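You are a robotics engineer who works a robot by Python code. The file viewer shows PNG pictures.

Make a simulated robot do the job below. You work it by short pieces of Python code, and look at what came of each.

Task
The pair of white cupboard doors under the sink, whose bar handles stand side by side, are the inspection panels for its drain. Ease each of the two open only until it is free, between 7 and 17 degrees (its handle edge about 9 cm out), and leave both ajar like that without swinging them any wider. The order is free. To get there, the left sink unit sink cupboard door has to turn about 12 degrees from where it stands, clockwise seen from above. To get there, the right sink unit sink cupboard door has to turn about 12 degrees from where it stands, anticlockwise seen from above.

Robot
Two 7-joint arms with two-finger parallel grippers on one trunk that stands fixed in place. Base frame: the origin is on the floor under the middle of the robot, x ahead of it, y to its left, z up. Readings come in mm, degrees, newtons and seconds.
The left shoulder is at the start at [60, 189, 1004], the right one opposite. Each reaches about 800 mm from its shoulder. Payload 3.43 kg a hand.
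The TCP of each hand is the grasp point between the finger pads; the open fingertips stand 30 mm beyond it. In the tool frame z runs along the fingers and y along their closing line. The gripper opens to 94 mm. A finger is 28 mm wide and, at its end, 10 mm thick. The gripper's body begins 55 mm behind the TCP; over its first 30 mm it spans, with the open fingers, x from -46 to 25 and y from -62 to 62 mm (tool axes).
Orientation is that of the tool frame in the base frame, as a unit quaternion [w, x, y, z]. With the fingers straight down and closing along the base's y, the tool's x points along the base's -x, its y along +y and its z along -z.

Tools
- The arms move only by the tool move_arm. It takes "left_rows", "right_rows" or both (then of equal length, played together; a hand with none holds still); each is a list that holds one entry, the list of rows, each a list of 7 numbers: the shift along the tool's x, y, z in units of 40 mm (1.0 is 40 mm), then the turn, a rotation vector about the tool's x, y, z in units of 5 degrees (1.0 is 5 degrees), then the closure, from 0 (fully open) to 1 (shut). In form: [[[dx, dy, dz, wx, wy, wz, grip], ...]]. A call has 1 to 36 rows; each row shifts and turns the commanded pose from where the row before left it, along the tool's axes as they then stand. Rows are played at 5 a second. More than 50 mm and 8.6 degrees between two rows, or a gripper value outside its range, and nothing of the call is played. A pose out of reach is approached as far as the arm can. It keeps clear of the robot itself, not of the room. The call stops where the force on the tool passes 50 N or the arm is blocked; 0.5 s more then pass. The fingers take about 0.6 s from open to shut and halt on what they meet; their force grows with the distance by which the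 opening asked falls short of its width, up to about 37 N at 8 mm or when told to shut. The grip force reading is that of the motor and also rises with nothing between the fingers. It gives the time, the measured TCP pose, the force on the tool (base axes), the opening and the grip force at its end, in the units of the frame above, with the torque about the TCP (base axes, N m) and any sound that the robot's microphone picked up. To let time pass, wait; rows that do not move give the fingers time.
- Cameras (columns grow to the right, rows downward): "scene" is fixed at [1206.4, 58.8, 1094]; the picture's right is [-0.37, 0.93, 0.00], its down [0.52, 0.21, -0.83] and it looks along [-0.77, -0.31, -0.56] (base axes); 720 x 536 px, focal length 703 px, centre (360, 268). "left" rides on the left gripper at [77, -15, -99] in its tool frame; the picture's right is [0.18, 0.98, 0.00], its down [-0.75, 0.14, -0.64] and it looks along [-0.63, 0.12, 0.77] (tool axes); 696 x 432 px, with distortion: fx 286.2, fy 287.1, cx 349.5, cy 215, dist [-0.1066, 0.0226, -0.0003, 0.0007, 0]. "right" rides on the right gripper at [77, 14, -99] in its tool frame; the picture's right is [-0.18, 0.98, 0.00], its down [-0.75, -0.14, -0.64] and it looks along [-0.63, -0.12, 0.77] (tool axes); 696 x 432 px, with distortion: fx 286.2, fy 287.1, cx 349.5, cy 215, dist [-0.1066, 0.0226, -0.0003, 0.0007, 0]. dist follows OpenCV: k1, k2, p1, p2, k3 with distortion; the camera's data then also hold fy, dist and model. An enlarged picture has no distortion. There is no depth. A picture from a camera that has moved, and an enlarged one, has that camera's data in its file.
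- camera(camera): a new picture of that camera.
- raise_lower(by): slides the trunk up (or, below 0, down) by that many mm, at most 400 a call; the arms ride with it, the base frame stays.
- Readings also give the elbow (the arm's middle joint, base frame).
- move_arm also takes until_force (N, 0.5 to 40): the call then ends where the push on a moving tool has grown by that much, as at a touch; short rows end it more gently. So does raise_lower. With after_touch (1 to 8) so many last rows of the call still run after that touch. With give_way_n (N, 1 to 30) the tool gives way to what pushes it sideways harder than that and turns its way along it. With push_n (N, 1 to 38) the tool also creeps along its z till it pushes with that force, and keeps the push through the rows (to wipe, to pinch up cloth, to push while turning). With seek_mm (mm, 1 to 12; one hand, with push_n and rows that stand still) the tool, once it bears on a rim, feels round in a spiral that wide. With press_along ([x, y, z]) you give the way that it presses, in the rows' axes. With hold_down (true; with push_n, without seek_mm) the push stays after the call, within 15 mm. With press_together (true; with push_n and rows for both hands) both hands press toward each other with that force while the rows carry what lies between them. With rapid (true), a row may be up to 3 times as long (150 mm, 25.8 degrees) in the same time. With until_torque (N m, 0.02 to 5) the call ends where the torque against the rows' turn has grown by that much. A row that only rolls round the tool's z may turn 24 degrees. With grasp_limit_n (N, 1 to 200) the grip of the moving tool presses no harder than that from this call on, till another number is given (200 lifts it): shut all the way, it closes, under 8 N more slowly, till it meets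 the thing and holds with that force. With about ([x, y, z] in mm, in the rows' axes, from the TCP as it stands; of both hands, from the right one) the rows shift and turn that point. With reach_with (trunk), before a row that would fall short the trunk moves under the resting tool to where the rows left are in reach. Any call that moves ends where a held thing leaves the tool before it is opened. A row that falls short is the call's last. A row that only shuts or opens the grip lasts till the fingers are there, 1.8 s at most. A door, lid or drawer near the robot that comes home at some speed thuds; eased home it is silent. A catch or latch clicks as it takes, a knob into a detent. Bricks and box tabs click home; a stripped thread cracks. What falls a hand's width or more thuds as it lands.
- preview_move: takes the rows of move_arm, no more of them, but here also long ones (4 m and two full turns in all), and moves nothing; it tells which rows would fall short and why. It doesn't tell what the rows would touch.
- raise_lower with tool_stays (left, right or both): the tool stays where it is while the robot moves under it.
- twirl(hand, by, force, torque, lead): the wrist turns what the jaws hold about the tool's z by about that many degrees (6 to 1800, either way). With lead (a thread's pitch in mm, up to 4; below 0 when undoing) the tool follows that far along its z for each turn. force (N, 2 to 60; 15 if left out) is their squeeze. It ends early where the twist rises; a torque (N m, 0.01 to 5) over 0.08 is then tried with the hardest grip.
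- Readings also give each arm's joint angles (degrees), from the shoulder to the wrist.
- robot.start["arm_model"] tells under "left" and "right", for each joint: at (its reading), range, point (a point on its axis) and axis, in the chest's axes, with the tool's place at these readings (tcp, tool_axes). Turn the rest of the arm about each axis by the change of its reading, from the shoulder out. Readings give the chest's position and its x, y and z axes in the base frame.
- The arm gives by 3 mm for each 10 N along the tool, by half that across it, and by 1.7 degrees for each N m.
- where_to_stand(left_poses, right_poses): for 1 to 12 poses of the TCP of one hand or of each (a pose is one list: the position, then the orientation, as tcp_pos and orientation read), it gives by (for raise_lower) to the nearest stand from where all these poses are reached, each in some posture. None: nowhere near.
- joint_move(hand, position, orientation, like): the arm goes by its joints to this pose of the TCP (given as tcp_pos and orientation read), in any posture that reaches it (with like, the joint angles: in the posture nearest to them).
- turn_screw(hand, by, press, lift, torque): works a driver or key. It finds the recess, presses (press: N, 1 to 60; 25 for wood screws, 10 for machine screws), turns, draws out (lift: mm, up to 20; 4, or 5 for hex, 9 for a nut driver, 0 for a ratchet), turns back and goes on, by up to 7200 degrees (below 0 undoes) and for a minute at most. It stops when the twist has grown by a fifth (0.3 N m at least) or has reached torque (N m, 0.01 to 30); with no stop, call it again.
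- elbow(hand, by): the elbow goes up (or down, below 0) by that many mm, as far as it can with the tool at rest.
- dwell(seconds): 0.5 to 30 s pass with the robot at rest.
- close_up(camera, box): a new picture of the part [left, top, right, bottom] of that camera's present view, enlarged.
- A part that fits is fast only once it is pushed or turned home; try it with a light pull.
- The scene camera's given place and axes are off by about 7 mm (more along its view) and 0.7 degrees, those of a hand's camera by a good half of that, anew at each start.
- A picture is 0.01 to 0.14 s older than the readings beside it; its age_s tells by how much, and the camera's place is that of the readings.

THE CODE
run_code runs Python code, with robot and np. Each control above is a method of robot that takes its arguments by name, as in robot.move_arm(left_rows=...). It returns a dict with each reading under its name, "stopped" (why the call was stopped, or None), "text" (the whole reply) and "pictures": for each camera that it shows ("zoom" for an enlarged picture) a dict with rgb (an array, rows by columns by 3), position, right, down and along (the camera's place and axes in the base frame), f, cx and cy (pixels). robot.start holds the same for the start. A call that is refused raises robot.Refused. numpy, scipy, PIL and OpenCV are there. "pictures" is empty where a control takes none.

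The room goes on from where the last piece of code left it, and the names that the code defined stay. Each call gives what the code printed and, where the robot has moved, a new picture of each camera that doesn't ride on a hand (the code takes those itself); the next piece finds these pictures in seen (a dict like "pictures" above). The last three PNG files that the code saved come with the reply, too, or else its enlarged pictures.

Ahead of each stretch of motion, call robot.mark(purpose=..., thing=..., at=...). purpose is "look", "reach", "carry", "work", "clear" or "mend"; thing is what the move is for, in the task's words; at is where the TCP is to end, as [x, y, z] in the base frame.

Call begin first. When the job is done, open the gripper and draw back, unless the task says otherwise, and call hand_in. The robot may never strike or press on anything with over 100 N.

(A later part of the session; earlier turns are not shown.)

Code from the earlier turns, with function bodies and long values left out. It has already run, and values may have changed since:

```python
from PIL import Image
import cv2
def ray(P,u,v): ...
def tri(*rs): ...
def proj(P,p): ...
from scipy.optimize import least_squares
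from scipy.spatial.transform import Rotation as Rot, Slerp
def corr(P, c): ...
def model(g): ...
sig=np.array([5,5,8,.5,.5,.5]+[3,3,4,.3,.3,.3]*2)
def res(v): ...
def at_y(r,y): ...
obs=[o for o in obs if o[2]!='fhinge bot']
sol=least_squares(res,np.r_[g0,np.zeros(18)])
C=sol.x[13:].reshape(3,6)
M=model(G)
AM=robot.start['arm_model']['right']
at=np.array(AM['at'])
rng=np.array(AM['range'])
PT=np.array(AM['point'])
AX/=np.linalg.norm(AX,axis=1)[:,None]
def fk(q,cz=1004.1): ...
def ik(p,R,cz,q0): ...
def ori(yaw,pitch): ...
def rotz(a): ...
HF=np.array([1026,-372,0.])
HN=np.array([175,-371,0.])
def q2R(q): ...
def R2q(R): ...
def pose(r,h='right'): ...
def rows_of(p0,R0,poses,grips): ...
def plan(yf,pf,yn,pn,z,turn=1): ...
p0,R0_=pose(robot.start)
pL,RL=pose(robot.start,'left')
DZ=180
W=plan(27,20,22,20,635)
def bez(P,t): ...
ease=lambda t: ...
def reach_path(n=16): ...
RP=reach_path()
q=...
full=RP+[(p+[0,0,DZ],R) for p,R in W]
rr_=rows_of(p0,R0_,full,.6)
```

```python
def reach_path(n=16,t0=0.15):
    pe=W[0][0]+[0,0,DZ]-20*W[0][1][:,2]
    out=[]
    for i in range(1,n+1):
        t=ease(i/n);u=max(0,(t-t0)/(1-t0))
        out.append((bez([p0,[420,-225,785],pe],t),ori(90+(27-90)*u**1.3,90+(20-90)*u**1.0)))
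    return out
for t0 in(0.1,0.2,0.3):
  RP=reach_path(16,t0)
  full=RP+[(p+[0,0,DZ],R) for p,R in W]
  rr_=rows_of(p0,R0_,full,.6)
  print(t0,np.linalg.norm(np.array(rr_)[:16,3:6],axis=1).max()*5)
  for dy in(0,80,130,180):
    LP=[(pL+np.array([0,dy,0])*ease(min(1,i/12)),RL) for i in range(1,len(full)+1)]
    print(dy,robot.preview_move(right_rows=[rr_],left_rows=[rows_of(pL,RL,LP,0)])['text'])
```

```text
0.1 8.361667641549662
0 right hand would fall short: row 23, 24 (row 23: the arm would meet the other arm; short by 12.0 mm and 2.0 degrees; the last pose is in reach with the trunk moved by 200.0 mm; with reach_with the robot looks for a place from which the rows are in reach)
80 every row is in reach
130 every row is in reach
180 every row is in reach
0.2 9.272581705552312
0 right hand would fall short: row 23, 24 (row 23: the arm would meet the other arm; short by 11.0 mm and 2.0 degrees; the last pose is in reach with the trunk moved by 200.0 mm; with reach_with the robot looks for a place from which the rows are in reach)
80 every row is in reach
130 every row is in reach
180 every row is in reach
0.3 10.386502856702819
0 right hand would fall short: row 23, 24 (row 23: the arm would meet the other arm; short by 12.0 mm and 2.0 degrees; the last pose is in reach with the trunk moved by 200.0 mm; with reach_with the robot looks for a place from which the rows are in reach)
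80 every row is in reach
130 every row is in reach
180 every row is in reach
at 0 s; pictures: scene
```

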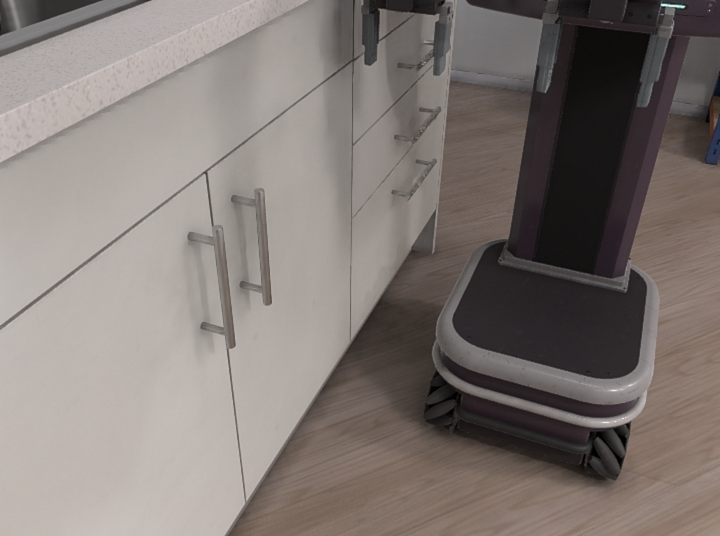

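```python
RP=reach_path(17,0.12)
corners=np.array([[x,y,z] for x in(-46,25) for y in(-62,62) for z in(-55,-85,-150)]+[[x,y,30] for x in(-14,14) for y in(-57,57)])
print([round(float((p+corners@R.T)[:,1].min())) for p,R in RP])
GO=1-38/94
rr_=rows_of(p0,R0_,RP,[GO*min(1,(i+1)/12) for i in range(len(RP))])
LP=[(pL+np.array([0,100,0])*ease(min(1,i/11)),RL) for i in range(1,len(RP)+1)]
ll_=rows_of(pL,RL,LP,0)
pv=robot.preview_move(right_rows=[rr_],left_rows=[ll_])['text'];print(pv)
assert 'every row' in pv and min((p+corners@R.T)[:,1].min() for p,R in RP)>-327
robot.mark(purpose='reach',thing='bar handle of the left sink cupboard door',at=[641,-319,640])
r=robot.move_arm(right_rows=[rr_],left_rows=[ll_]);print(r['text'])
if r['stopped'] is None and np.linalg.norm(pose(r)[0]-RP[-1][0])<6:
    r=robot.raise_lower(by=-DZ);print(r['text'])
R1=robot.camera(camera='right')['pictures']['right']
Image.fromarray(R1['rgb']).resize((1392,864),Image.LANCZOS).save('R1.png')
```

```text
[-323, -320, -317, -315, -314, -312, -309, -306, -305, -305, -306, -307, -307, -307, -307, -307, -307]
every row is in reach
t: 4.7
left_tcp_pos: [412.9, 111.6, 848.1]
left_orientation: [-0.001, 0.0, 1.0, 0.0]
left_contact_force: [0.2, 0.2, 0.4]
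left_wrist_torque: [0.03, 0.01, -0.01]
left_opening: 94.2
left_finger_force: 0.1
left_joint angles: [-12.3, 18.6, 19.8, 106.8, -0.1, 34.8, 12.3]
left_elbow: [230.6, 151.8, 1256.6]
right_tcp_pos: [604.6, -252.3, 847.1]
right_orientation: [0.488, 0.428, 0.7, -0.298]
right_contact_force: [-0.4, -0.7, -0.1]
right_wrist_torque: [0.0, -0.04, 0.01]
right_opening: 38.0
right_finger_force: 0.0
right_joint angles: [-13.3, 46.9, 29.7, 66.3, 91.9, -65.8, -39.7]
right_elbow: [330.2, -126.9, 1114.1]
left joints allow a turn about the tool's z of: [180.0, -160.0]
right joints allow a turn about the tool's z of: [230.0, -130.0]
trunk travel left (down, up): [-576.0, 414.0]
chest position: [1.2, -0.4, 1003.4]
chest axes: [[1.0, 0.0, -0.002], [0.0, 1.0, 0.0], [0.002, 0.0, 1.0]]
t: 7.3
left_tcp_pos: [412.7, 112.4, 668.4]
left_orientation: [-0.002, 0.0, 1.0, 0.0]
left_contact_force: [-0.4, 0.0, 0.4]
left_wrist_torque: [0.03, -0.02, 0.0]
left_opening: 94.2
left_finger_force: 0.0
left_joint angles: [-12.3, 18.2, 20.8, 106.1, -0.1, 35.0, 12.4]
left_elbow: [232.4, 149.2, 1073.9]
right_tcp_pos: [605.5, -252.4, 669.2]
right_orientation: [0.488, 0.428, 0.7, -0.298]
right_contact_force: [-0.4, 0.5, 0.8]
right_wrist_torque: [0.01, -0.01, 0.0]
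right_opening: 38.0
right_finger_force: 0.1
right_joint angles: [-13.2, 46.4, 31.1, 65.0, 92.0, -65.8, -40.3]
right_elbow: [328.2, -123.9, 932.5]
trunk travel left (down, up): [-396.0, 594.0]
chest position: [1.3, -0.3, 824.1]
chest axes: [[1.0, 0.0, -0.0021], [0.0, 1.0, 0.0], [0.0021, 0.0, 1.0]]
at 7 s; pictures: scene, R1.png
```

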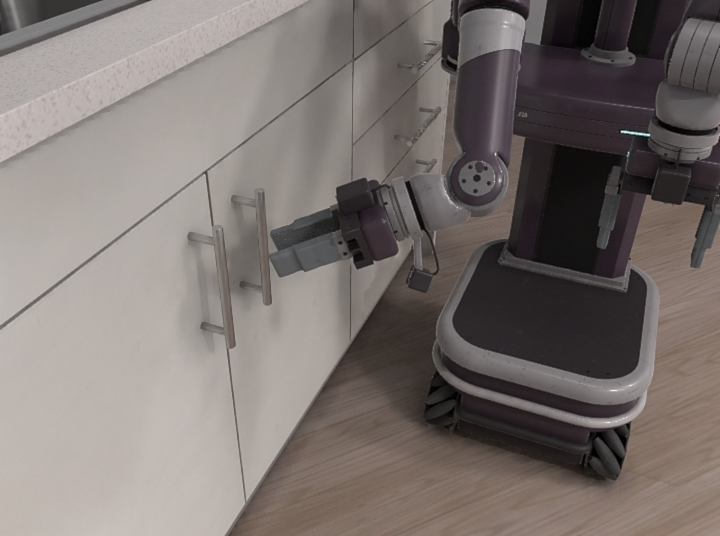

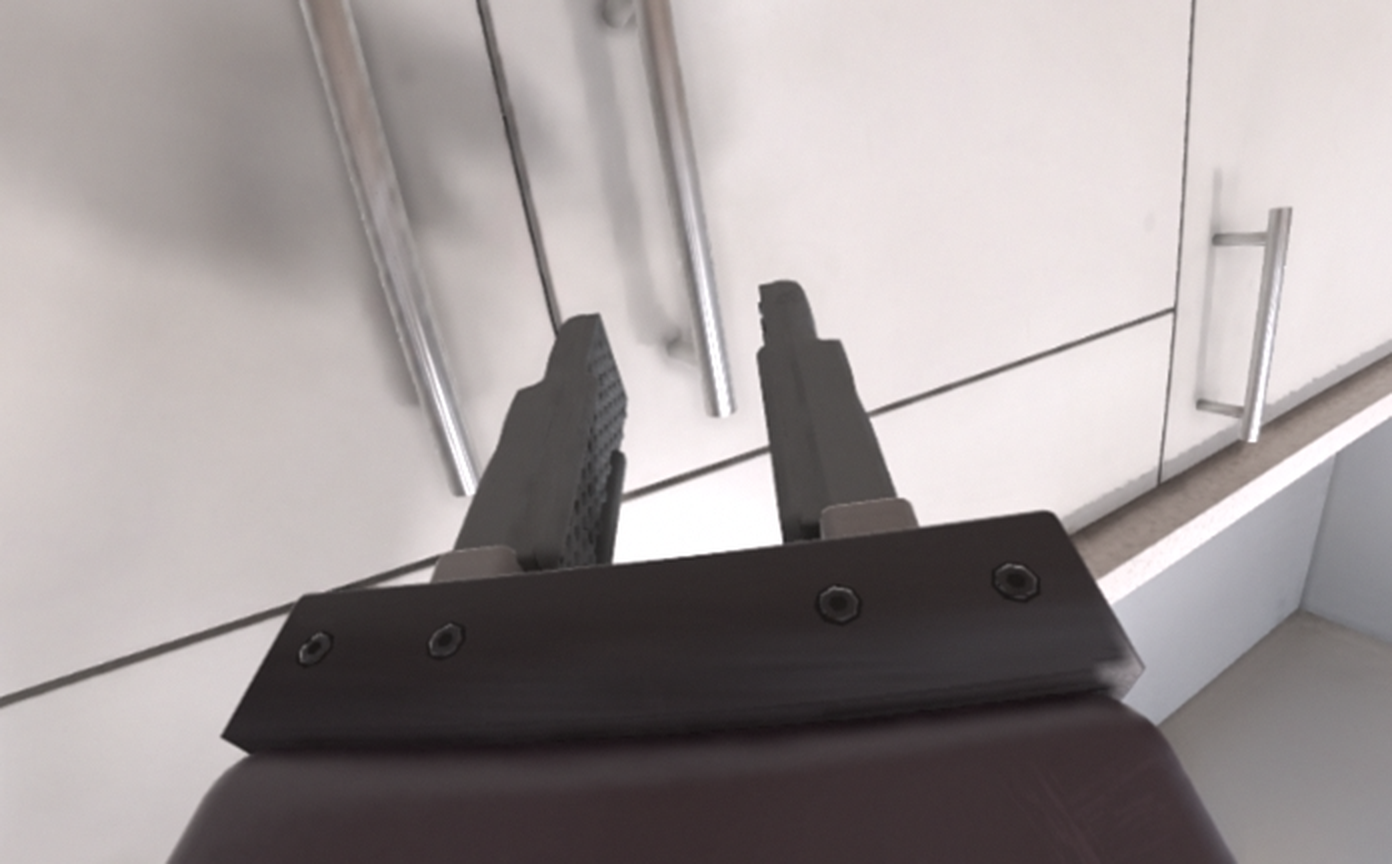

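```python
z7=robot.close_up(camera='right',box=[130,0,480,270])['pictures']['zoom']
z8=robot.close_up(camera='scene',box=[200,170,380,310])['pictures']['zoom']
p1,R1_=pose(r)
def overlay(P,c,name,extra=[],sc=2):
    im=cv2.resize(P['rgb'],None,fx=sc,fy=sc,interpolation=cv2.INTER_CUBIC).copy();Q=corr(P,c)
    for k,v in list(M.items())[:14]+[('t%d'%i,e) for i,e in enumerate(extra)]:
        if (v-Q['position'])@Q['along']<20: continue
        u=proj(Q,v)*sc
        if 0<=u[0]<im.shape[1] and 0<=u[1]<im.shape[0]:
            cv2.circle(im,(int(u[0]),int(u[1])),3,(255,0,0),-1);print(name,k,u)
    Image.fromarray(im).save(name+'.png')
tips=[p1+R1_@np.array([x,y,30]) for x in(-12.5,12.5) for y in(-19,19)]
overlay(z7,C[2],'z7',tips);overlay(z8,C[0],'z8',tips)
```

```text
z7 seam top [705.81 796.52]
z7 near top [509.5  773.41]
z7 near post top [481.83 657.48]
z7 near post bot [285.34  72.57]
z7 far top [879.57 662.06]
z7 far post top [813.38 573.  ]
z7 far post bot [715.14  57.42]
z7 t0 [743.82 639.08]
z7 t1 [943.33 608.57]
z7 t2 [705.24 522.46]
z7 t3 [926.42 484.58]
z8 seam top [79.52 17.52]
z8 near top [484.39 156.98]
z8 near bot [ 550.33 1019.24]
z8 near post top [279.12 219.95]
z8 near post bot [345.73 875.93]
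z8 far top [163.02 444.06]
z8 t0 [575.73 509.75]
z8 t1 [571.82 650.97]
z8 t2 [642.8  640.46]
z8 t3 [641.66 784.39]
at 7 s; pictures: z7.png, z8.png
```

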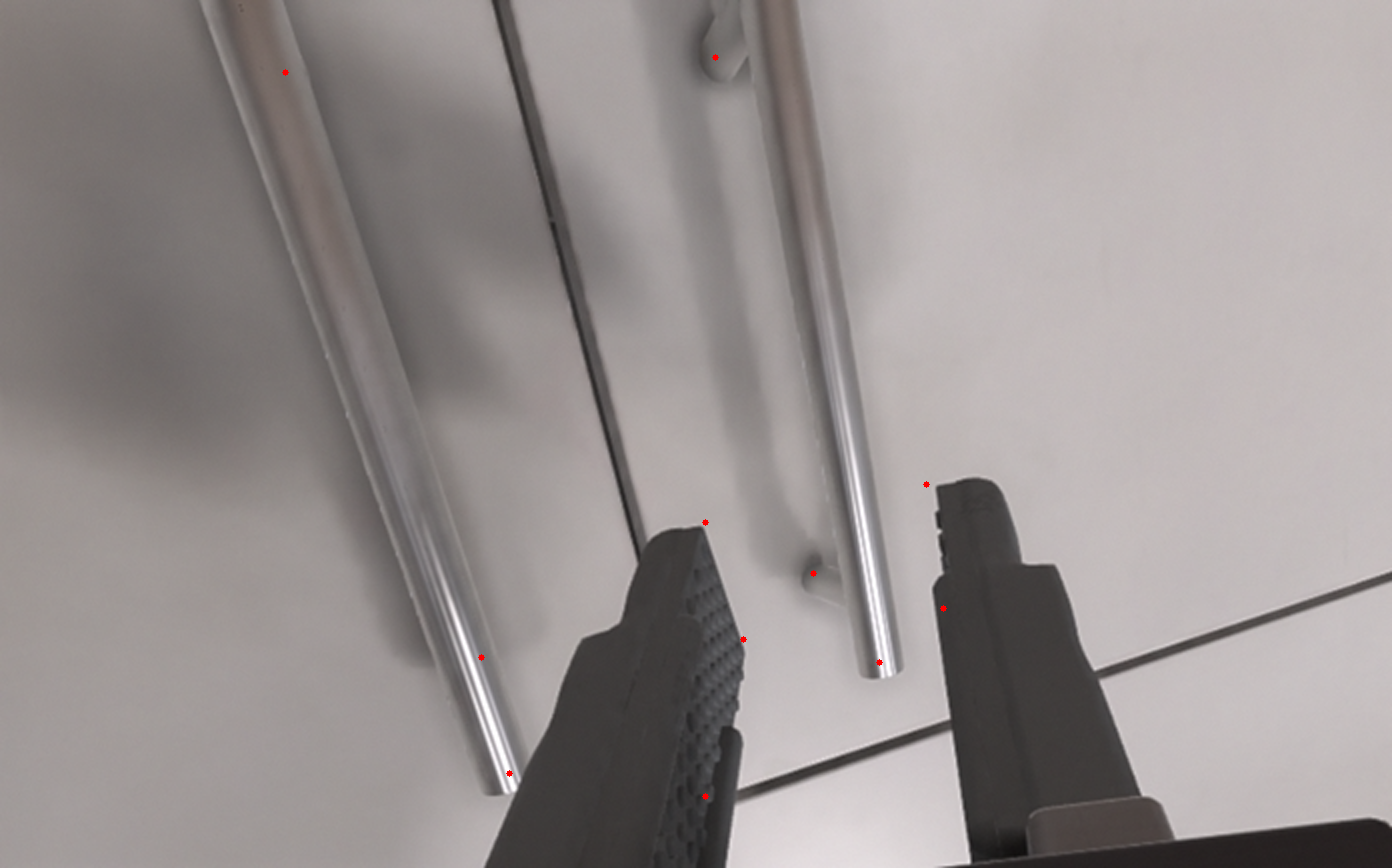

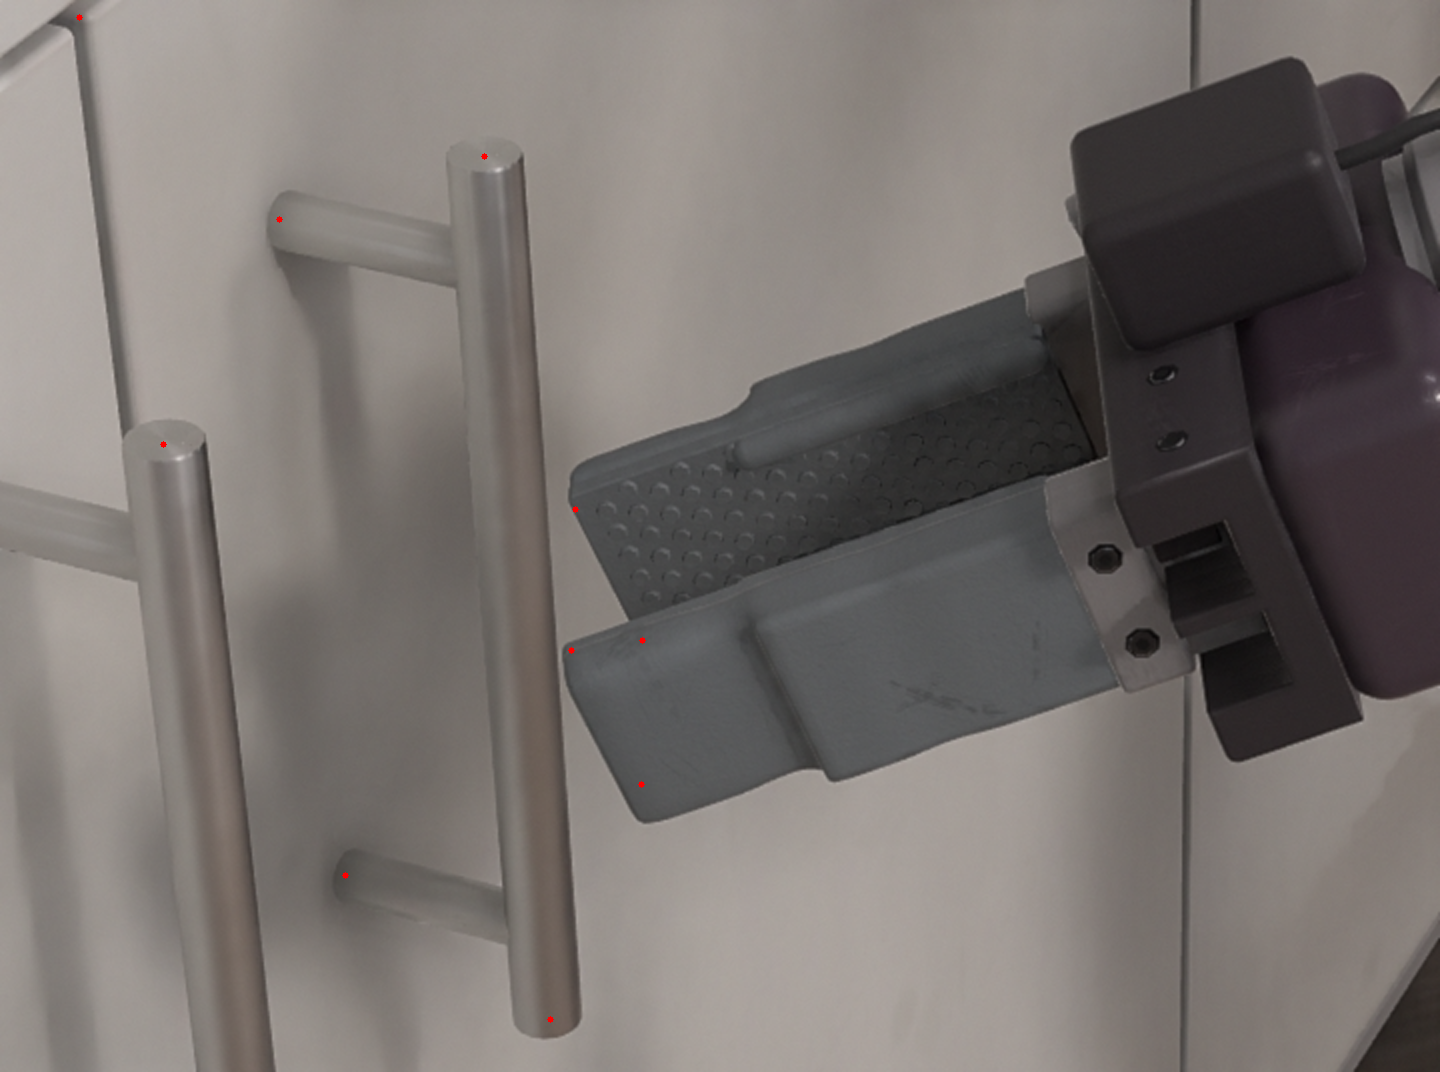

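```python
obs2=obs+[(2,z7,'far top',(440.5,336),1.5),(2,z7,'near top',(252,393.5),1.5),(2,z7,'far post top',(410,288.5),3),(2,z7,'far post bot',(361,25),3),(2,R1,'fhinge top',(587.5,155.5),1.5),
(2,z7,'tipmid',((700+936)/4,(527+485)/4),1.5),(0,z8,'tipA',(571/2,497/2),4)]
lines=[(2,z7,'far top','far bot',(384.5,0),1.5),(2,z7,'near top','near bot',(121.5,0),1.5),(2,z7,'seam top','seam bot',(250.5,0),1.5),(2,z7,'seam top','seam bot',(318,270),1.5)]
def res2(v):
    g=v[:13];c=v[13:].reshape(3,6);m=model(g);r=[]
    m['tipmid']=p1+R1_@np.array([g[11],0,g[12]]);m['tipA']=p1+R1_@np.array([-g[11],-20,g[12]])
    for ci,P,k,uv,s in obs2: r+=list((proj(corr(P,c[ci]),m[k])-uv)/s)
    for ci,P,a,b,uv,s in lines:
        Q=corr(P,c[ci]);A=proj(Q,m[a]);B=proj(Q,m[a]+.2*(m[b]-m[a]));d=(B-A)/np.linalg.norm(B-A);e=np.array(uv)-A
        r.append((d[0]*e[1]-d[1]*e[0])/s)
    return np.r_[r,v[13:]/sig,(g[11]-13)/1.5,(g[12]-30)/1]
sol2=least_squares(res2,sol.x);cov=np.linalg.inv(sol2.jac.T@sol2.jac)
print(sol2.x[:13]);print(np.sqrt(np.diag(cov))[:13]);print(sol2.x[13:].reshape(3,6));print(sol2.cost,np.abs(sol2.fun).max())
G=sol2.x[:13];C=sol2.x[13:].reshape(3,6);M=model(G)
for k,v in list(M.items())[:14]:print(k,v)
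```

```text
[ 599.37 -368.11   -0.01  425.19  733.65  156.54   46.51   38.33  612.62   83.73   64.15   13.92   29.71]
[0.48 0.97 0.13 1.02 0.83 2.88 0.24 0.36 0.9  0.4  0.35 0.78 0.75]
[[-0.16 -6.95 14.75 -0.53  0.04 -0.92]
 [ 1.19 -1.47 -8.38  0.22 -0.24 -0.1 ]
 [ 0.96 -1.1   3.71 -0.15  0.16 -0.27]]
22.24608888268028 2.0940292223000716
seam top [ 599.37 -368.11  733.65]
seam bot [ 599.37 -368.11  156.54]
hinge top [ 174.19 -368.01  733.65]
hinge bot [ 174.19 -368.01  156.54]
fhinge top [1024.56 -368.21  733.65]
fhinge bot [1024.56 -368.21  156.54]
near top [ 552.88 -329.77  696.34]
near bot [ 552.88 -329.77  528.89]
near post top [ 552.87 -368.1   676.77]
near post bot [ 552.87 -368.1   548.47]
far top [ 645.89 -329.79  696.34]
far bot [ 645.89 -329.79  528.89]
far post top [ 645.88 -368.12  676.77]
far post bot [ 645.88 -368.12  548.47]
at 7 s; pictures: none, as the robot has not moved
```

```python
BF=np.array([645.9,-329.8,635]);BN=np.array([552.9,-329.8,635])
Rg=ori(27,20);pg=BF-13*Rg[:,2]
ps=[(p1+(pg-p1)*t,Rg) for t in(.18,.42,.65,.83,.95,1)]
robot.mark(purpose='reach',thing='bar handle of the left sink cupboard door',at=[float(v) for v in pg])
r=robot.move_arm(right_rows=[rows_of(p1,R1_,ps,GO)])
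def show(r):
    print({k:r[k] for k in('t','stopped','right_tcp_pos','right_orientation','right_contact_force','right_wrist_torque','right_opening','right_finger_force','right_joint angles')})
    print([l for l in r['text'].split('\n') if not l.startswith(('left','right_','chest','t:','trunk','right joints'))])
show(r);e=Rg.T@(pose(r)[0]-pg);print(pg,e)
if r['stopped'] is None and abs(e[1])<2 and np.linalg.norm(r['right_contact_force'])<4:
    r=robot.move_arm(right_rows=[[[0,0,0,0,0,0,1]]]);show(r)
R2=robot.camera(camera='right')['pictures']['right'];Image.fromarray(R2['rgb']).save('R2.png')
z9=robot.close_up(camera='scene',box=[160,190,340,360])['pictures']['zoom'];Image.fromarray(z9['rgb']).save('z9.png')
```

```text
{'t': 8.8, 'stopped': None, 'right_tcp_pos': [640.1, -318.3, 638.4], 'right_orientation': [0.489, 0.428, 0.697, -0.302], 'right_contact_force': [1.2, 0.0, 0.0], 'right_wrist_torque': [0.0, -0.01, 0.0], 'right_opening': 38.0, 'right_finger_force': 0.0, 'right_joint angles': [-4.9, 56.4, 27.4, 56.3, 86.6, -61.1, -42.8]}
[]
[ 640.35 -318.92  639.45] [ 1.21  0.05 -0.27]
{'t': 9.6, 'stopped': None, 'right_tcp_pos': [640.8, -319.1, 638.1], 'right_orientation': [0.489, 0.428, 0.697, -0.301], 'right_contact_force': [3.7, 0.8, -0.5], 'right_wrist_torque': [0.02, -0.01, 0.02], 'right_opening': 11.6, 'right_finger_force': 37.4, 'right_joint angles': [-4.8, 56.4, 27.4, 56.3, 86.5, -60.9, -42.9]}
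[]
at 10 s; pictures: scene, R2.png, z9.png
```

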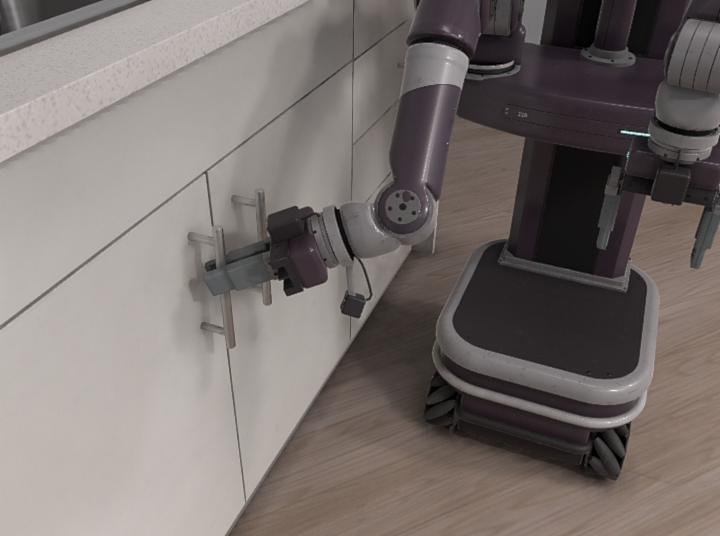

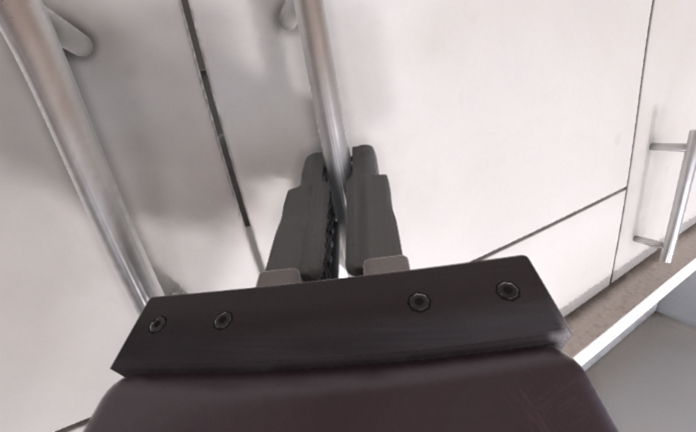

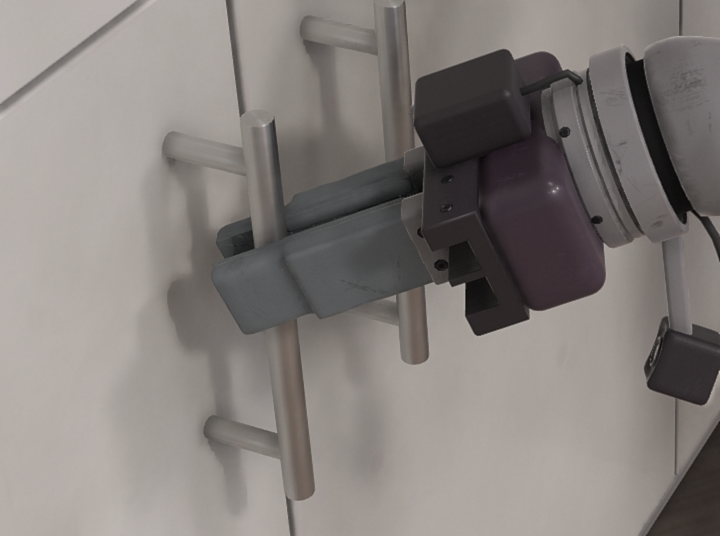

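```python
HF=np.array([1022,-375,0.]);HN=np.array([176.5,-375,0.])
def arc(p,R,H,a,n=15):
    out=[]
    for i in range(1,n+1):
        t=i/n;t=.25*t+.75*(3*t*t-2*t**3)
        out.append((H+rotz(a*t)@(p-H),rotz(a*t)@R))
    return out
pa,Ra=pose(r);ps=arc(pa,Ra,HF,-12);rows=rows_of(pa,Ra,ps,1)
pv=robot.preview_move(right_rows=[rows])['text'];print(pv);assert 'every row' in pv
robot.mark(purpose='work',thing='left sink cupboard door',at=[float(v) for v in ps[-1][0]])
r=robot.move_arm(right_rows=[rows]);show(r);print(ps[-1][0])
z10=robot.close_up(camera='scene',box=[200,150,440,390])['pictures']['zoom'];Image.fromarray(z10['rgb']).save('z10.png')
for a in(10,12,14):print(a,[proj(corr(z10,C[0]),HF+rotz(-a)@(M[k]-HF)) for k in('far top','far bot','seam top')])
```

```text
every row is in reach
{'t': 13.1, 'stopped': None, 'right_tcp_pos': [659.9, -240.2, 637.6], 'right_orientation': [0.453, 0.501, 0.649, -0.351], 'right_contact_force': [-1.4, 1.3, -0.2], 'right_wrist_torque': [-0.02, -0.05, -0.19], 'right_opening': 11.6, 'right_finger_force': 37.0, 'right_joint angles': [-13.7, 80.7, 7.5, 33.0, 106.9, -79.1, -60.6]}
[]
[ 660.75 -241.07  638.1 ]
10 [array([235.48, 216.44]), array([255.76, 485.25]), array([228.53,  83.95])]
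12 [array([255.48, 226.7 ]), array([273.6 , 496.61]), array([252.14,  92.43])]
14 [array([275.12, 237.58]), array([291.1 , 508.62]), array([275.47, 101.47])]
at 13 s; pictures: scene, z10.png
```

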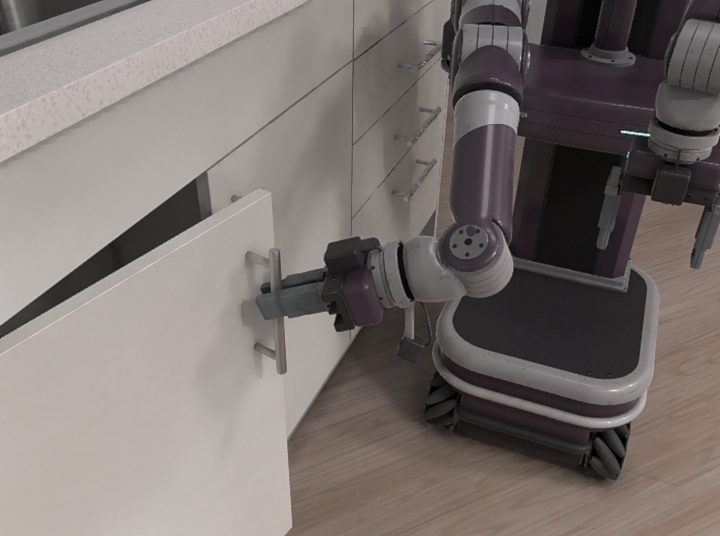

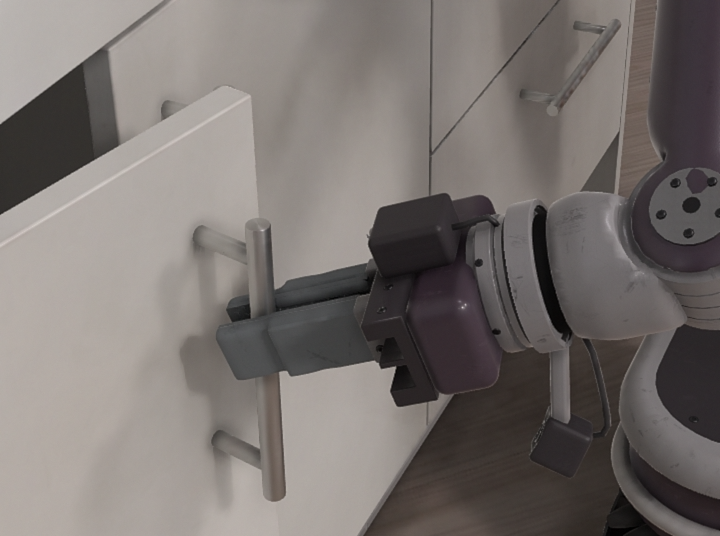

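```python
pb,Rb=pose(r)
Rn=ori(23,20);pn=BN-13*Rn[:,2]
hb=Rb[:,2]*[1,1,0];hb/=np.linalg.norm(hb);hn=Rn[:,2]*[1,1,0];hn/=np.linalg.norm(hn)
pre=pn-50*hn
sl=Slerp([0,1],Rot.from_matrix([Rb,Rn]))
ctrl=[pb,pb-72*hb,pb-62*hb+[-25,0,0],pre-45*hn,pre]
n=12
ps=[(bez(ctrl,ease(i/n)),sl(ease(i/n)**1.5).as_matrix()) for i in range(1,n+1)]
fing=np.array([[x,s*y,z] for x in(-14,14) for s in(-1,1) for z,ys in((30,(19,24,29)),(15,(19,29)),(0,(19,34)),(-20,(19,34)),(-55,(19,34,62)),(-85,(62,))) for y in ys])
bar=HF+rotz(-12)@(BF-HF)
def clear(p,R):
    P=p+fing@R.T;L=(P-HF)@rotz(-12)+HF
    dx=np.maximum(0,600-L[:,0]);dy=np.maximum(0,np.maximum(L[:,1]+368,-387-L[:,1]))
    return round(np.linalg.norm((P-bar)[:,:2],axis=1).min()-6,1),round(np.hypot(dx,dy).min(),1)
cl=[clear(bez(ctrl,t),sl(t**1.5).as_matrix()) for t in np.linspace(0,1,31)];print([(float(a),float(b)) for a,b in cl],clear(pn,Rn))
rows=[[0,0,0,0,0,0,GO]]+rows_of(pb,Rb,ps,GO)
print(np.linalg.norm(np.array(rows)[:,:3],axis=1)*40)
pv=robot.preview_move(right_rows=[rows])['text'];print(pv)
assert 'every row' in pv and min(c[0] for c in cl)>9
robot.mark(purpose='clear',thing='bar handle of the left sink cupboard door',at=[float(v) for v in pb])
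r=robot.move_arm(right_rows=[rows[:1]]);show(r)
assert r['right_opening']>34
robot.mark(purpose='reach',thing='bar handle of the right sink cupboard door',at=[float(v) for v in pn])
r=robot.move_arm(right_rows=[rows[1:]]);show(r);print(pre)
z11=robot.close_up(camera='right',box=[170,0,520,270])['pictures']['zoom']
pc,Rc=pose(r)
overlay(z11,C[2],'z11',[pc+Rc@np.array([14,y,30]) for y in(-20,20)]+[np.r_[BN[:2],z] for z in(570,600,635,665)]+[np.r_[bar[:2],z] for z in(600,635,696)])
```

```text
[(12.9, 7.1), (12.5, 15.2), (12.2, 22.2), (11.7, 28.2), (13.1, 33.2), (15.6, 37.3), (18.3, 40.4), (20.9, 42.6), (23.3, 44.2), (25.6, 45.5), (27.9, 46.5), (29.6, 47.4), (30.9, 48.3), (32.4, 48.8), (34.5, 48.9), (37.2, 49.5), (40.5, 50.6), (44.5, 48.9), (49.0, 46.0), (53.9, 43.8), (59.2, 41.9), (64.7, 39.9), (70.1, 38.9), (75.5, 38.8), (80.6, 39.6), (85.3, 40.8), (89.4, 42.2), (92.7, 43.3), (95.2, 43.3), (96.7, 42.0), (96.4, 39.3)] (np.float64(70.7), np.float64(27.6))
[ 0.   13.67 14.96 14.13 13.64 15.93 20.   23.2  23.74 21.23 16.69 12.09  8.83]
every row is in reach
{'t': 13.6, 'stopped': None, 'right_tcp_pos': [661.6, -241.4, 639.5], 'right_orientation': [0.454, 0.5, 0.649, -0.351], 'right_contact_force': [0.3, -0.6, 1.1], 'right_wrist_torque': [0.02, -0.02, 0.05], 'right_opening': 37.8, 'right_finger_force': 0.1, 'right_joint angles': [-13.7, 81.2, 7.1, 32.5, 107.0, -79.2, -61.0]}
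[]
{'t': 16.5, 'stopped': None, 'right_tcp_pos': [529.1, -272.6, 638.4], 'right_orientation': [0.479, 0.453, 0.682, -0.317], 'right_contact_force': [0.5, 0.3, -1.0], 'right_wrist_torque': [0.01, -0.01, 0.02], 'right_opening': 37.8, 'right_finger_force': 0.1, 'right_joint angles': [-13.4, 39.3, 39.3, 77.6, 89.5, -68.0, -25.1]}
[]
[ 528.59 -272.53  639.45]
z11 seam top [872.92 827.82]
z11 near top [763.72 815.3 ]
z11 near post top [698.95 695.69]
z11 near post bot [596.49 153.24]
z11 far top [1084.47  710.58]
z11 far post top [990.   613.97]
z11 far post bot [959.09 116.52]
z11 t0 [570.7  507.33]
z11 t1 [812.72 466.52]
z11 t2 [662.7  220.17]
z11 t3 [691.31 388.65]
z11 t4 [720.64 561.36]
z11 t5 [742.9  692.39]
at 16 s; pictures: scene, z11.png
```

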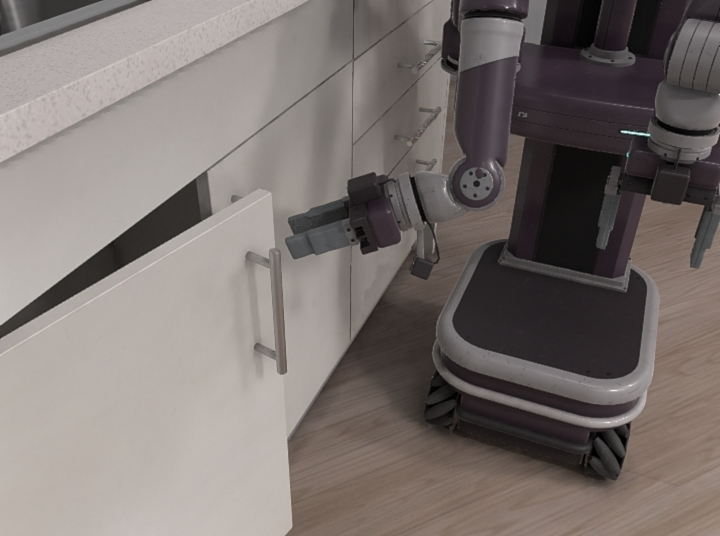

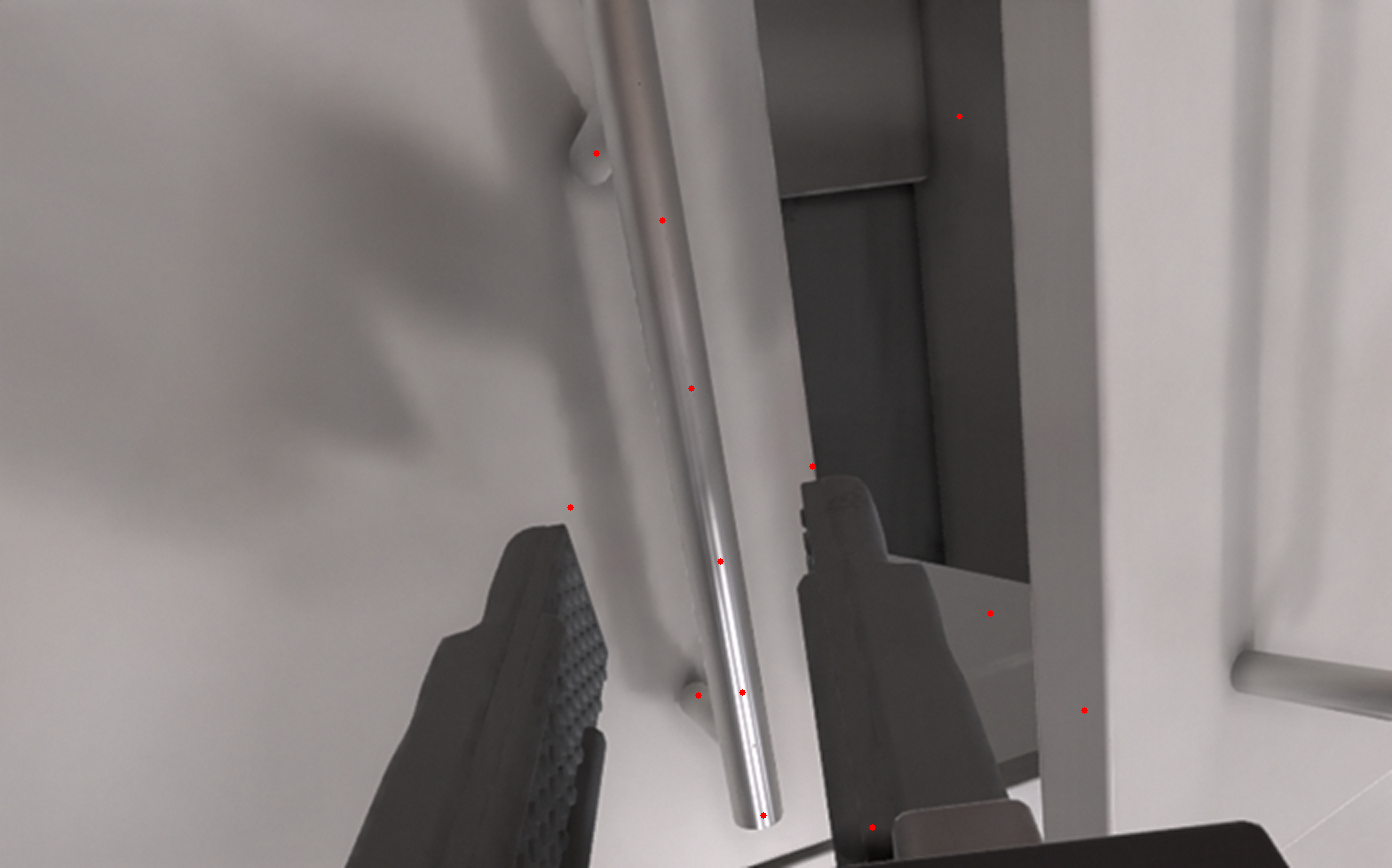

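```python
ps=[(pc+(pn-pc)*t,Rn) for t in(.22,.52,.78,.94,1)]
robot.mark(purpose='reach',thing='bar handle of the right sink cupboard door',at=[float(v) for v in pn])
r=robot.move_arm(right_rows=[rows_of(pc,Rc,ps,GO)+[[0,0,0,0,0,0,1]]]);show(r);print(pn)
assert r['stopped'] is None and 9<r['right_opening']<14 and np.linalg.norm(r['right_contact_force'])<12
pa,Ra=pose(r);ps=arc(pa,Ra,HN,12);rows=rows_of(pa,Ra,ps,1)
pv=robot.preview_move(right_rows=[rows])['text'];print(pv);assert 'every row' in pv
robot.mark(purpose='work',thing='right sink cupboard door',at=[float(v) for v in ps[-1][0]])
r=robot.move_arm(right_rows=[rows]);show(r);print(ps[-1][0])
z12=robot.close_up(camera='scene',box=[200,150,440,390])['pictures']['zoom'];Image.fromarray(z12['rgb']).save('z12.png')
for a in(10,12,14):print(a,[proj(corr(z12,C[0]),HN+rotz(a)@(M[k]-HN)) for k in('near top','near bot','seam top')])
```

```text
{'t': 18.3, 'stopped': None, 'right_tcp_pos': [548.7, -319.4, 640.3], 'right_orientation': [0.481, 0.449, 0.684, -0.315], 'right_contact_force': [1.1, 2.2, -0.5], 'right_wrist_torque': [-0.04, 0.01, -0.04], 'right_opening': 11.6, 'right_finger_force': 37.2, 'right_joint angles': [-6.5, 40.7, 38.3, 75.6, 83.5, -65.0, -26.9]}
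[]
[ 548.13 -318.56  639.45]
every row is in reach
{'t': 21.6, 'stopped': None, 'right_tcp_pos': [530.7, -243.3, 641.5], 'right_orientation': [0.513, 0.374, 0.726, -0.264], 'right_contact_force': [4.7, 1.3, 0.5], 'right_wrist_torque': [0.0, 0.05, 0.24], 'right_opening': 11.6, 'right_finger_force': 36.8, 'right_joint angles': [-16.0, 34.1, 43.6, 83.5, 77.9, -65.3, -19.4]}
[]
[ 529.01 -243.23  640.3 ]
10 [array([346.32, 102.21]), array([353.08, 355.8 ]), array([243.71,  70.51])]
12 [array([371.51, 103.43]), array([375.66, 357.09]), array([272.94,  73.36])]
14 [array([396.81, 104.22]), array([398.34, 357.89]), array([302.58,  75.75])]
at 22 s; pictures: scene, z12.png
```

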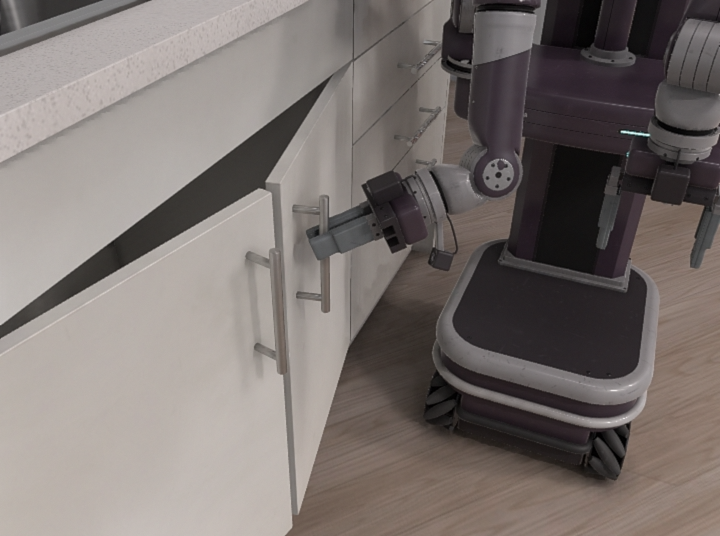

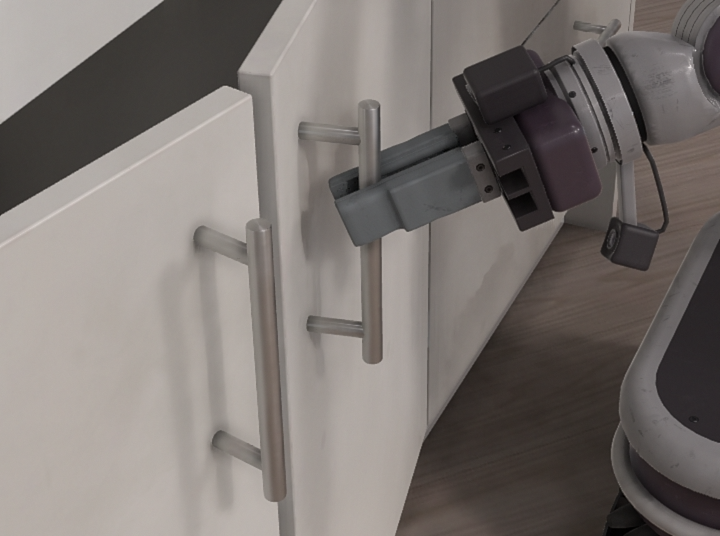

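```python
pd,Rd=pose(r)
steps=[9,15,16,14,8,3];gr=[GO,GO,.4,.2,0,0]
rows=[[0,0,0,0,0,0,GO]]+[[0,0,-s/40,0,0,0,g] for s,g in zip(steps,gr)]
pv=robot.preview_move(right_rows=[rows])['text'];print(pv);assert 'every row' in pv
robot.mark(purpose='clear',thing='bar handle of the right sink cupboard door',at=[float(v) for v in pd-65*Rd[:,2]])
r=robot.move_arm(right_rows=[rows]);show(r);print(r['left_contact_force'])
z13=robot.close_up(camera='scene',box=[200,150,440,390])['pictures']['zoom'];Image.fromarray(z13['rgb']).save('z13.png')
R3=robot.camera(camera='right')['pictures']['right'];Image.fromarray(R3['rgb']).save('R3.png')
```

```text
every row is in reach
{'t': 24.3, 'stopped': None, 'right_tcp_pos': [493.1, -194.1, 662.8], 'right_orientation': [0.512, 0.374, 0.727, -0.264], 'right_contact_force': [-0.2, -0.8, -1.4], 'right_wrist_torque': [0.01, -0.02, -0.02], 'right_opening': 94.1, 'right_finger_force': 0.0, 'right_joint angles': [-25.5, 28.4, 43.9, 89.5, 87.0, -68.2, -19.3]}
[]
[0.3, -0.3, 0.7]
at 24 s; pictures: scene, z13.png, R3.png
```

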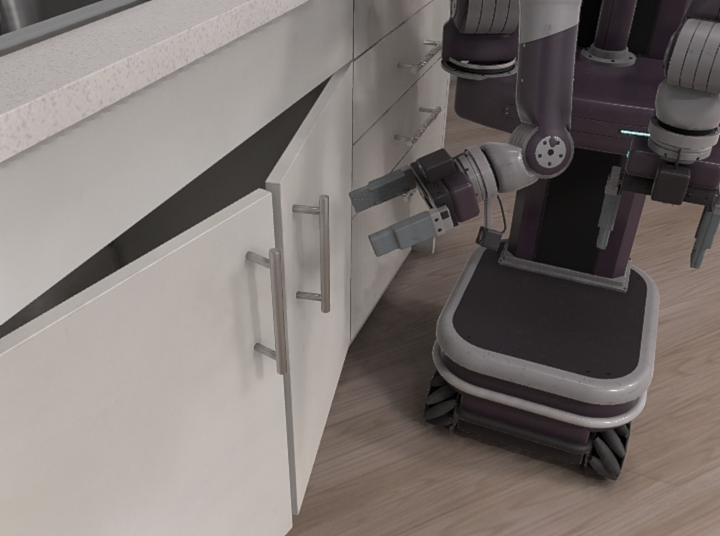

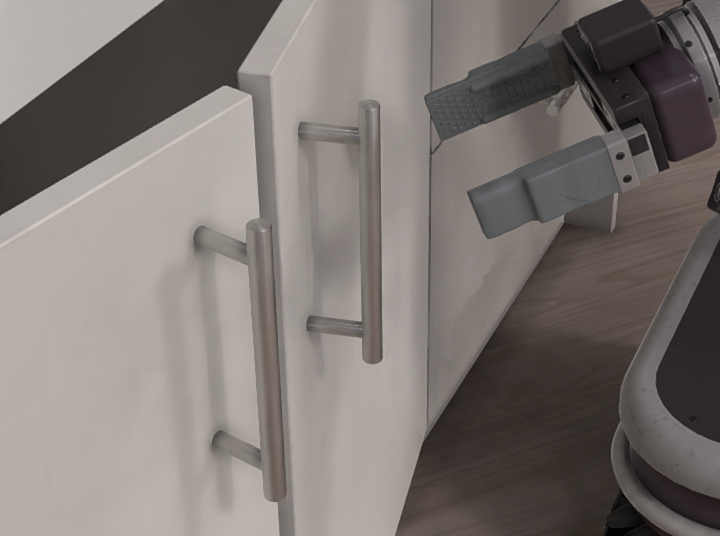

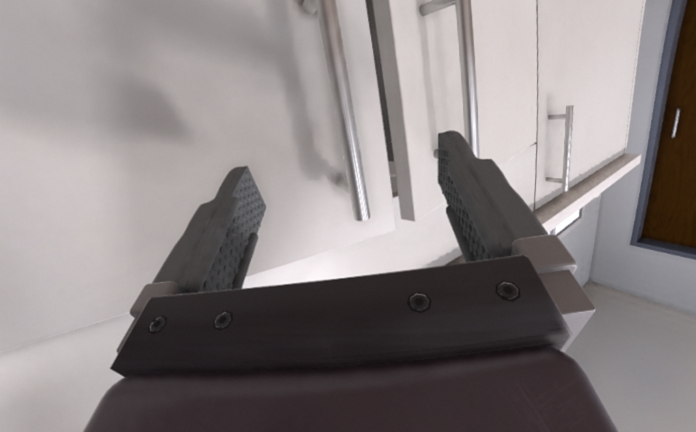

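Request:
hand_in()

```text
Handed in.
```

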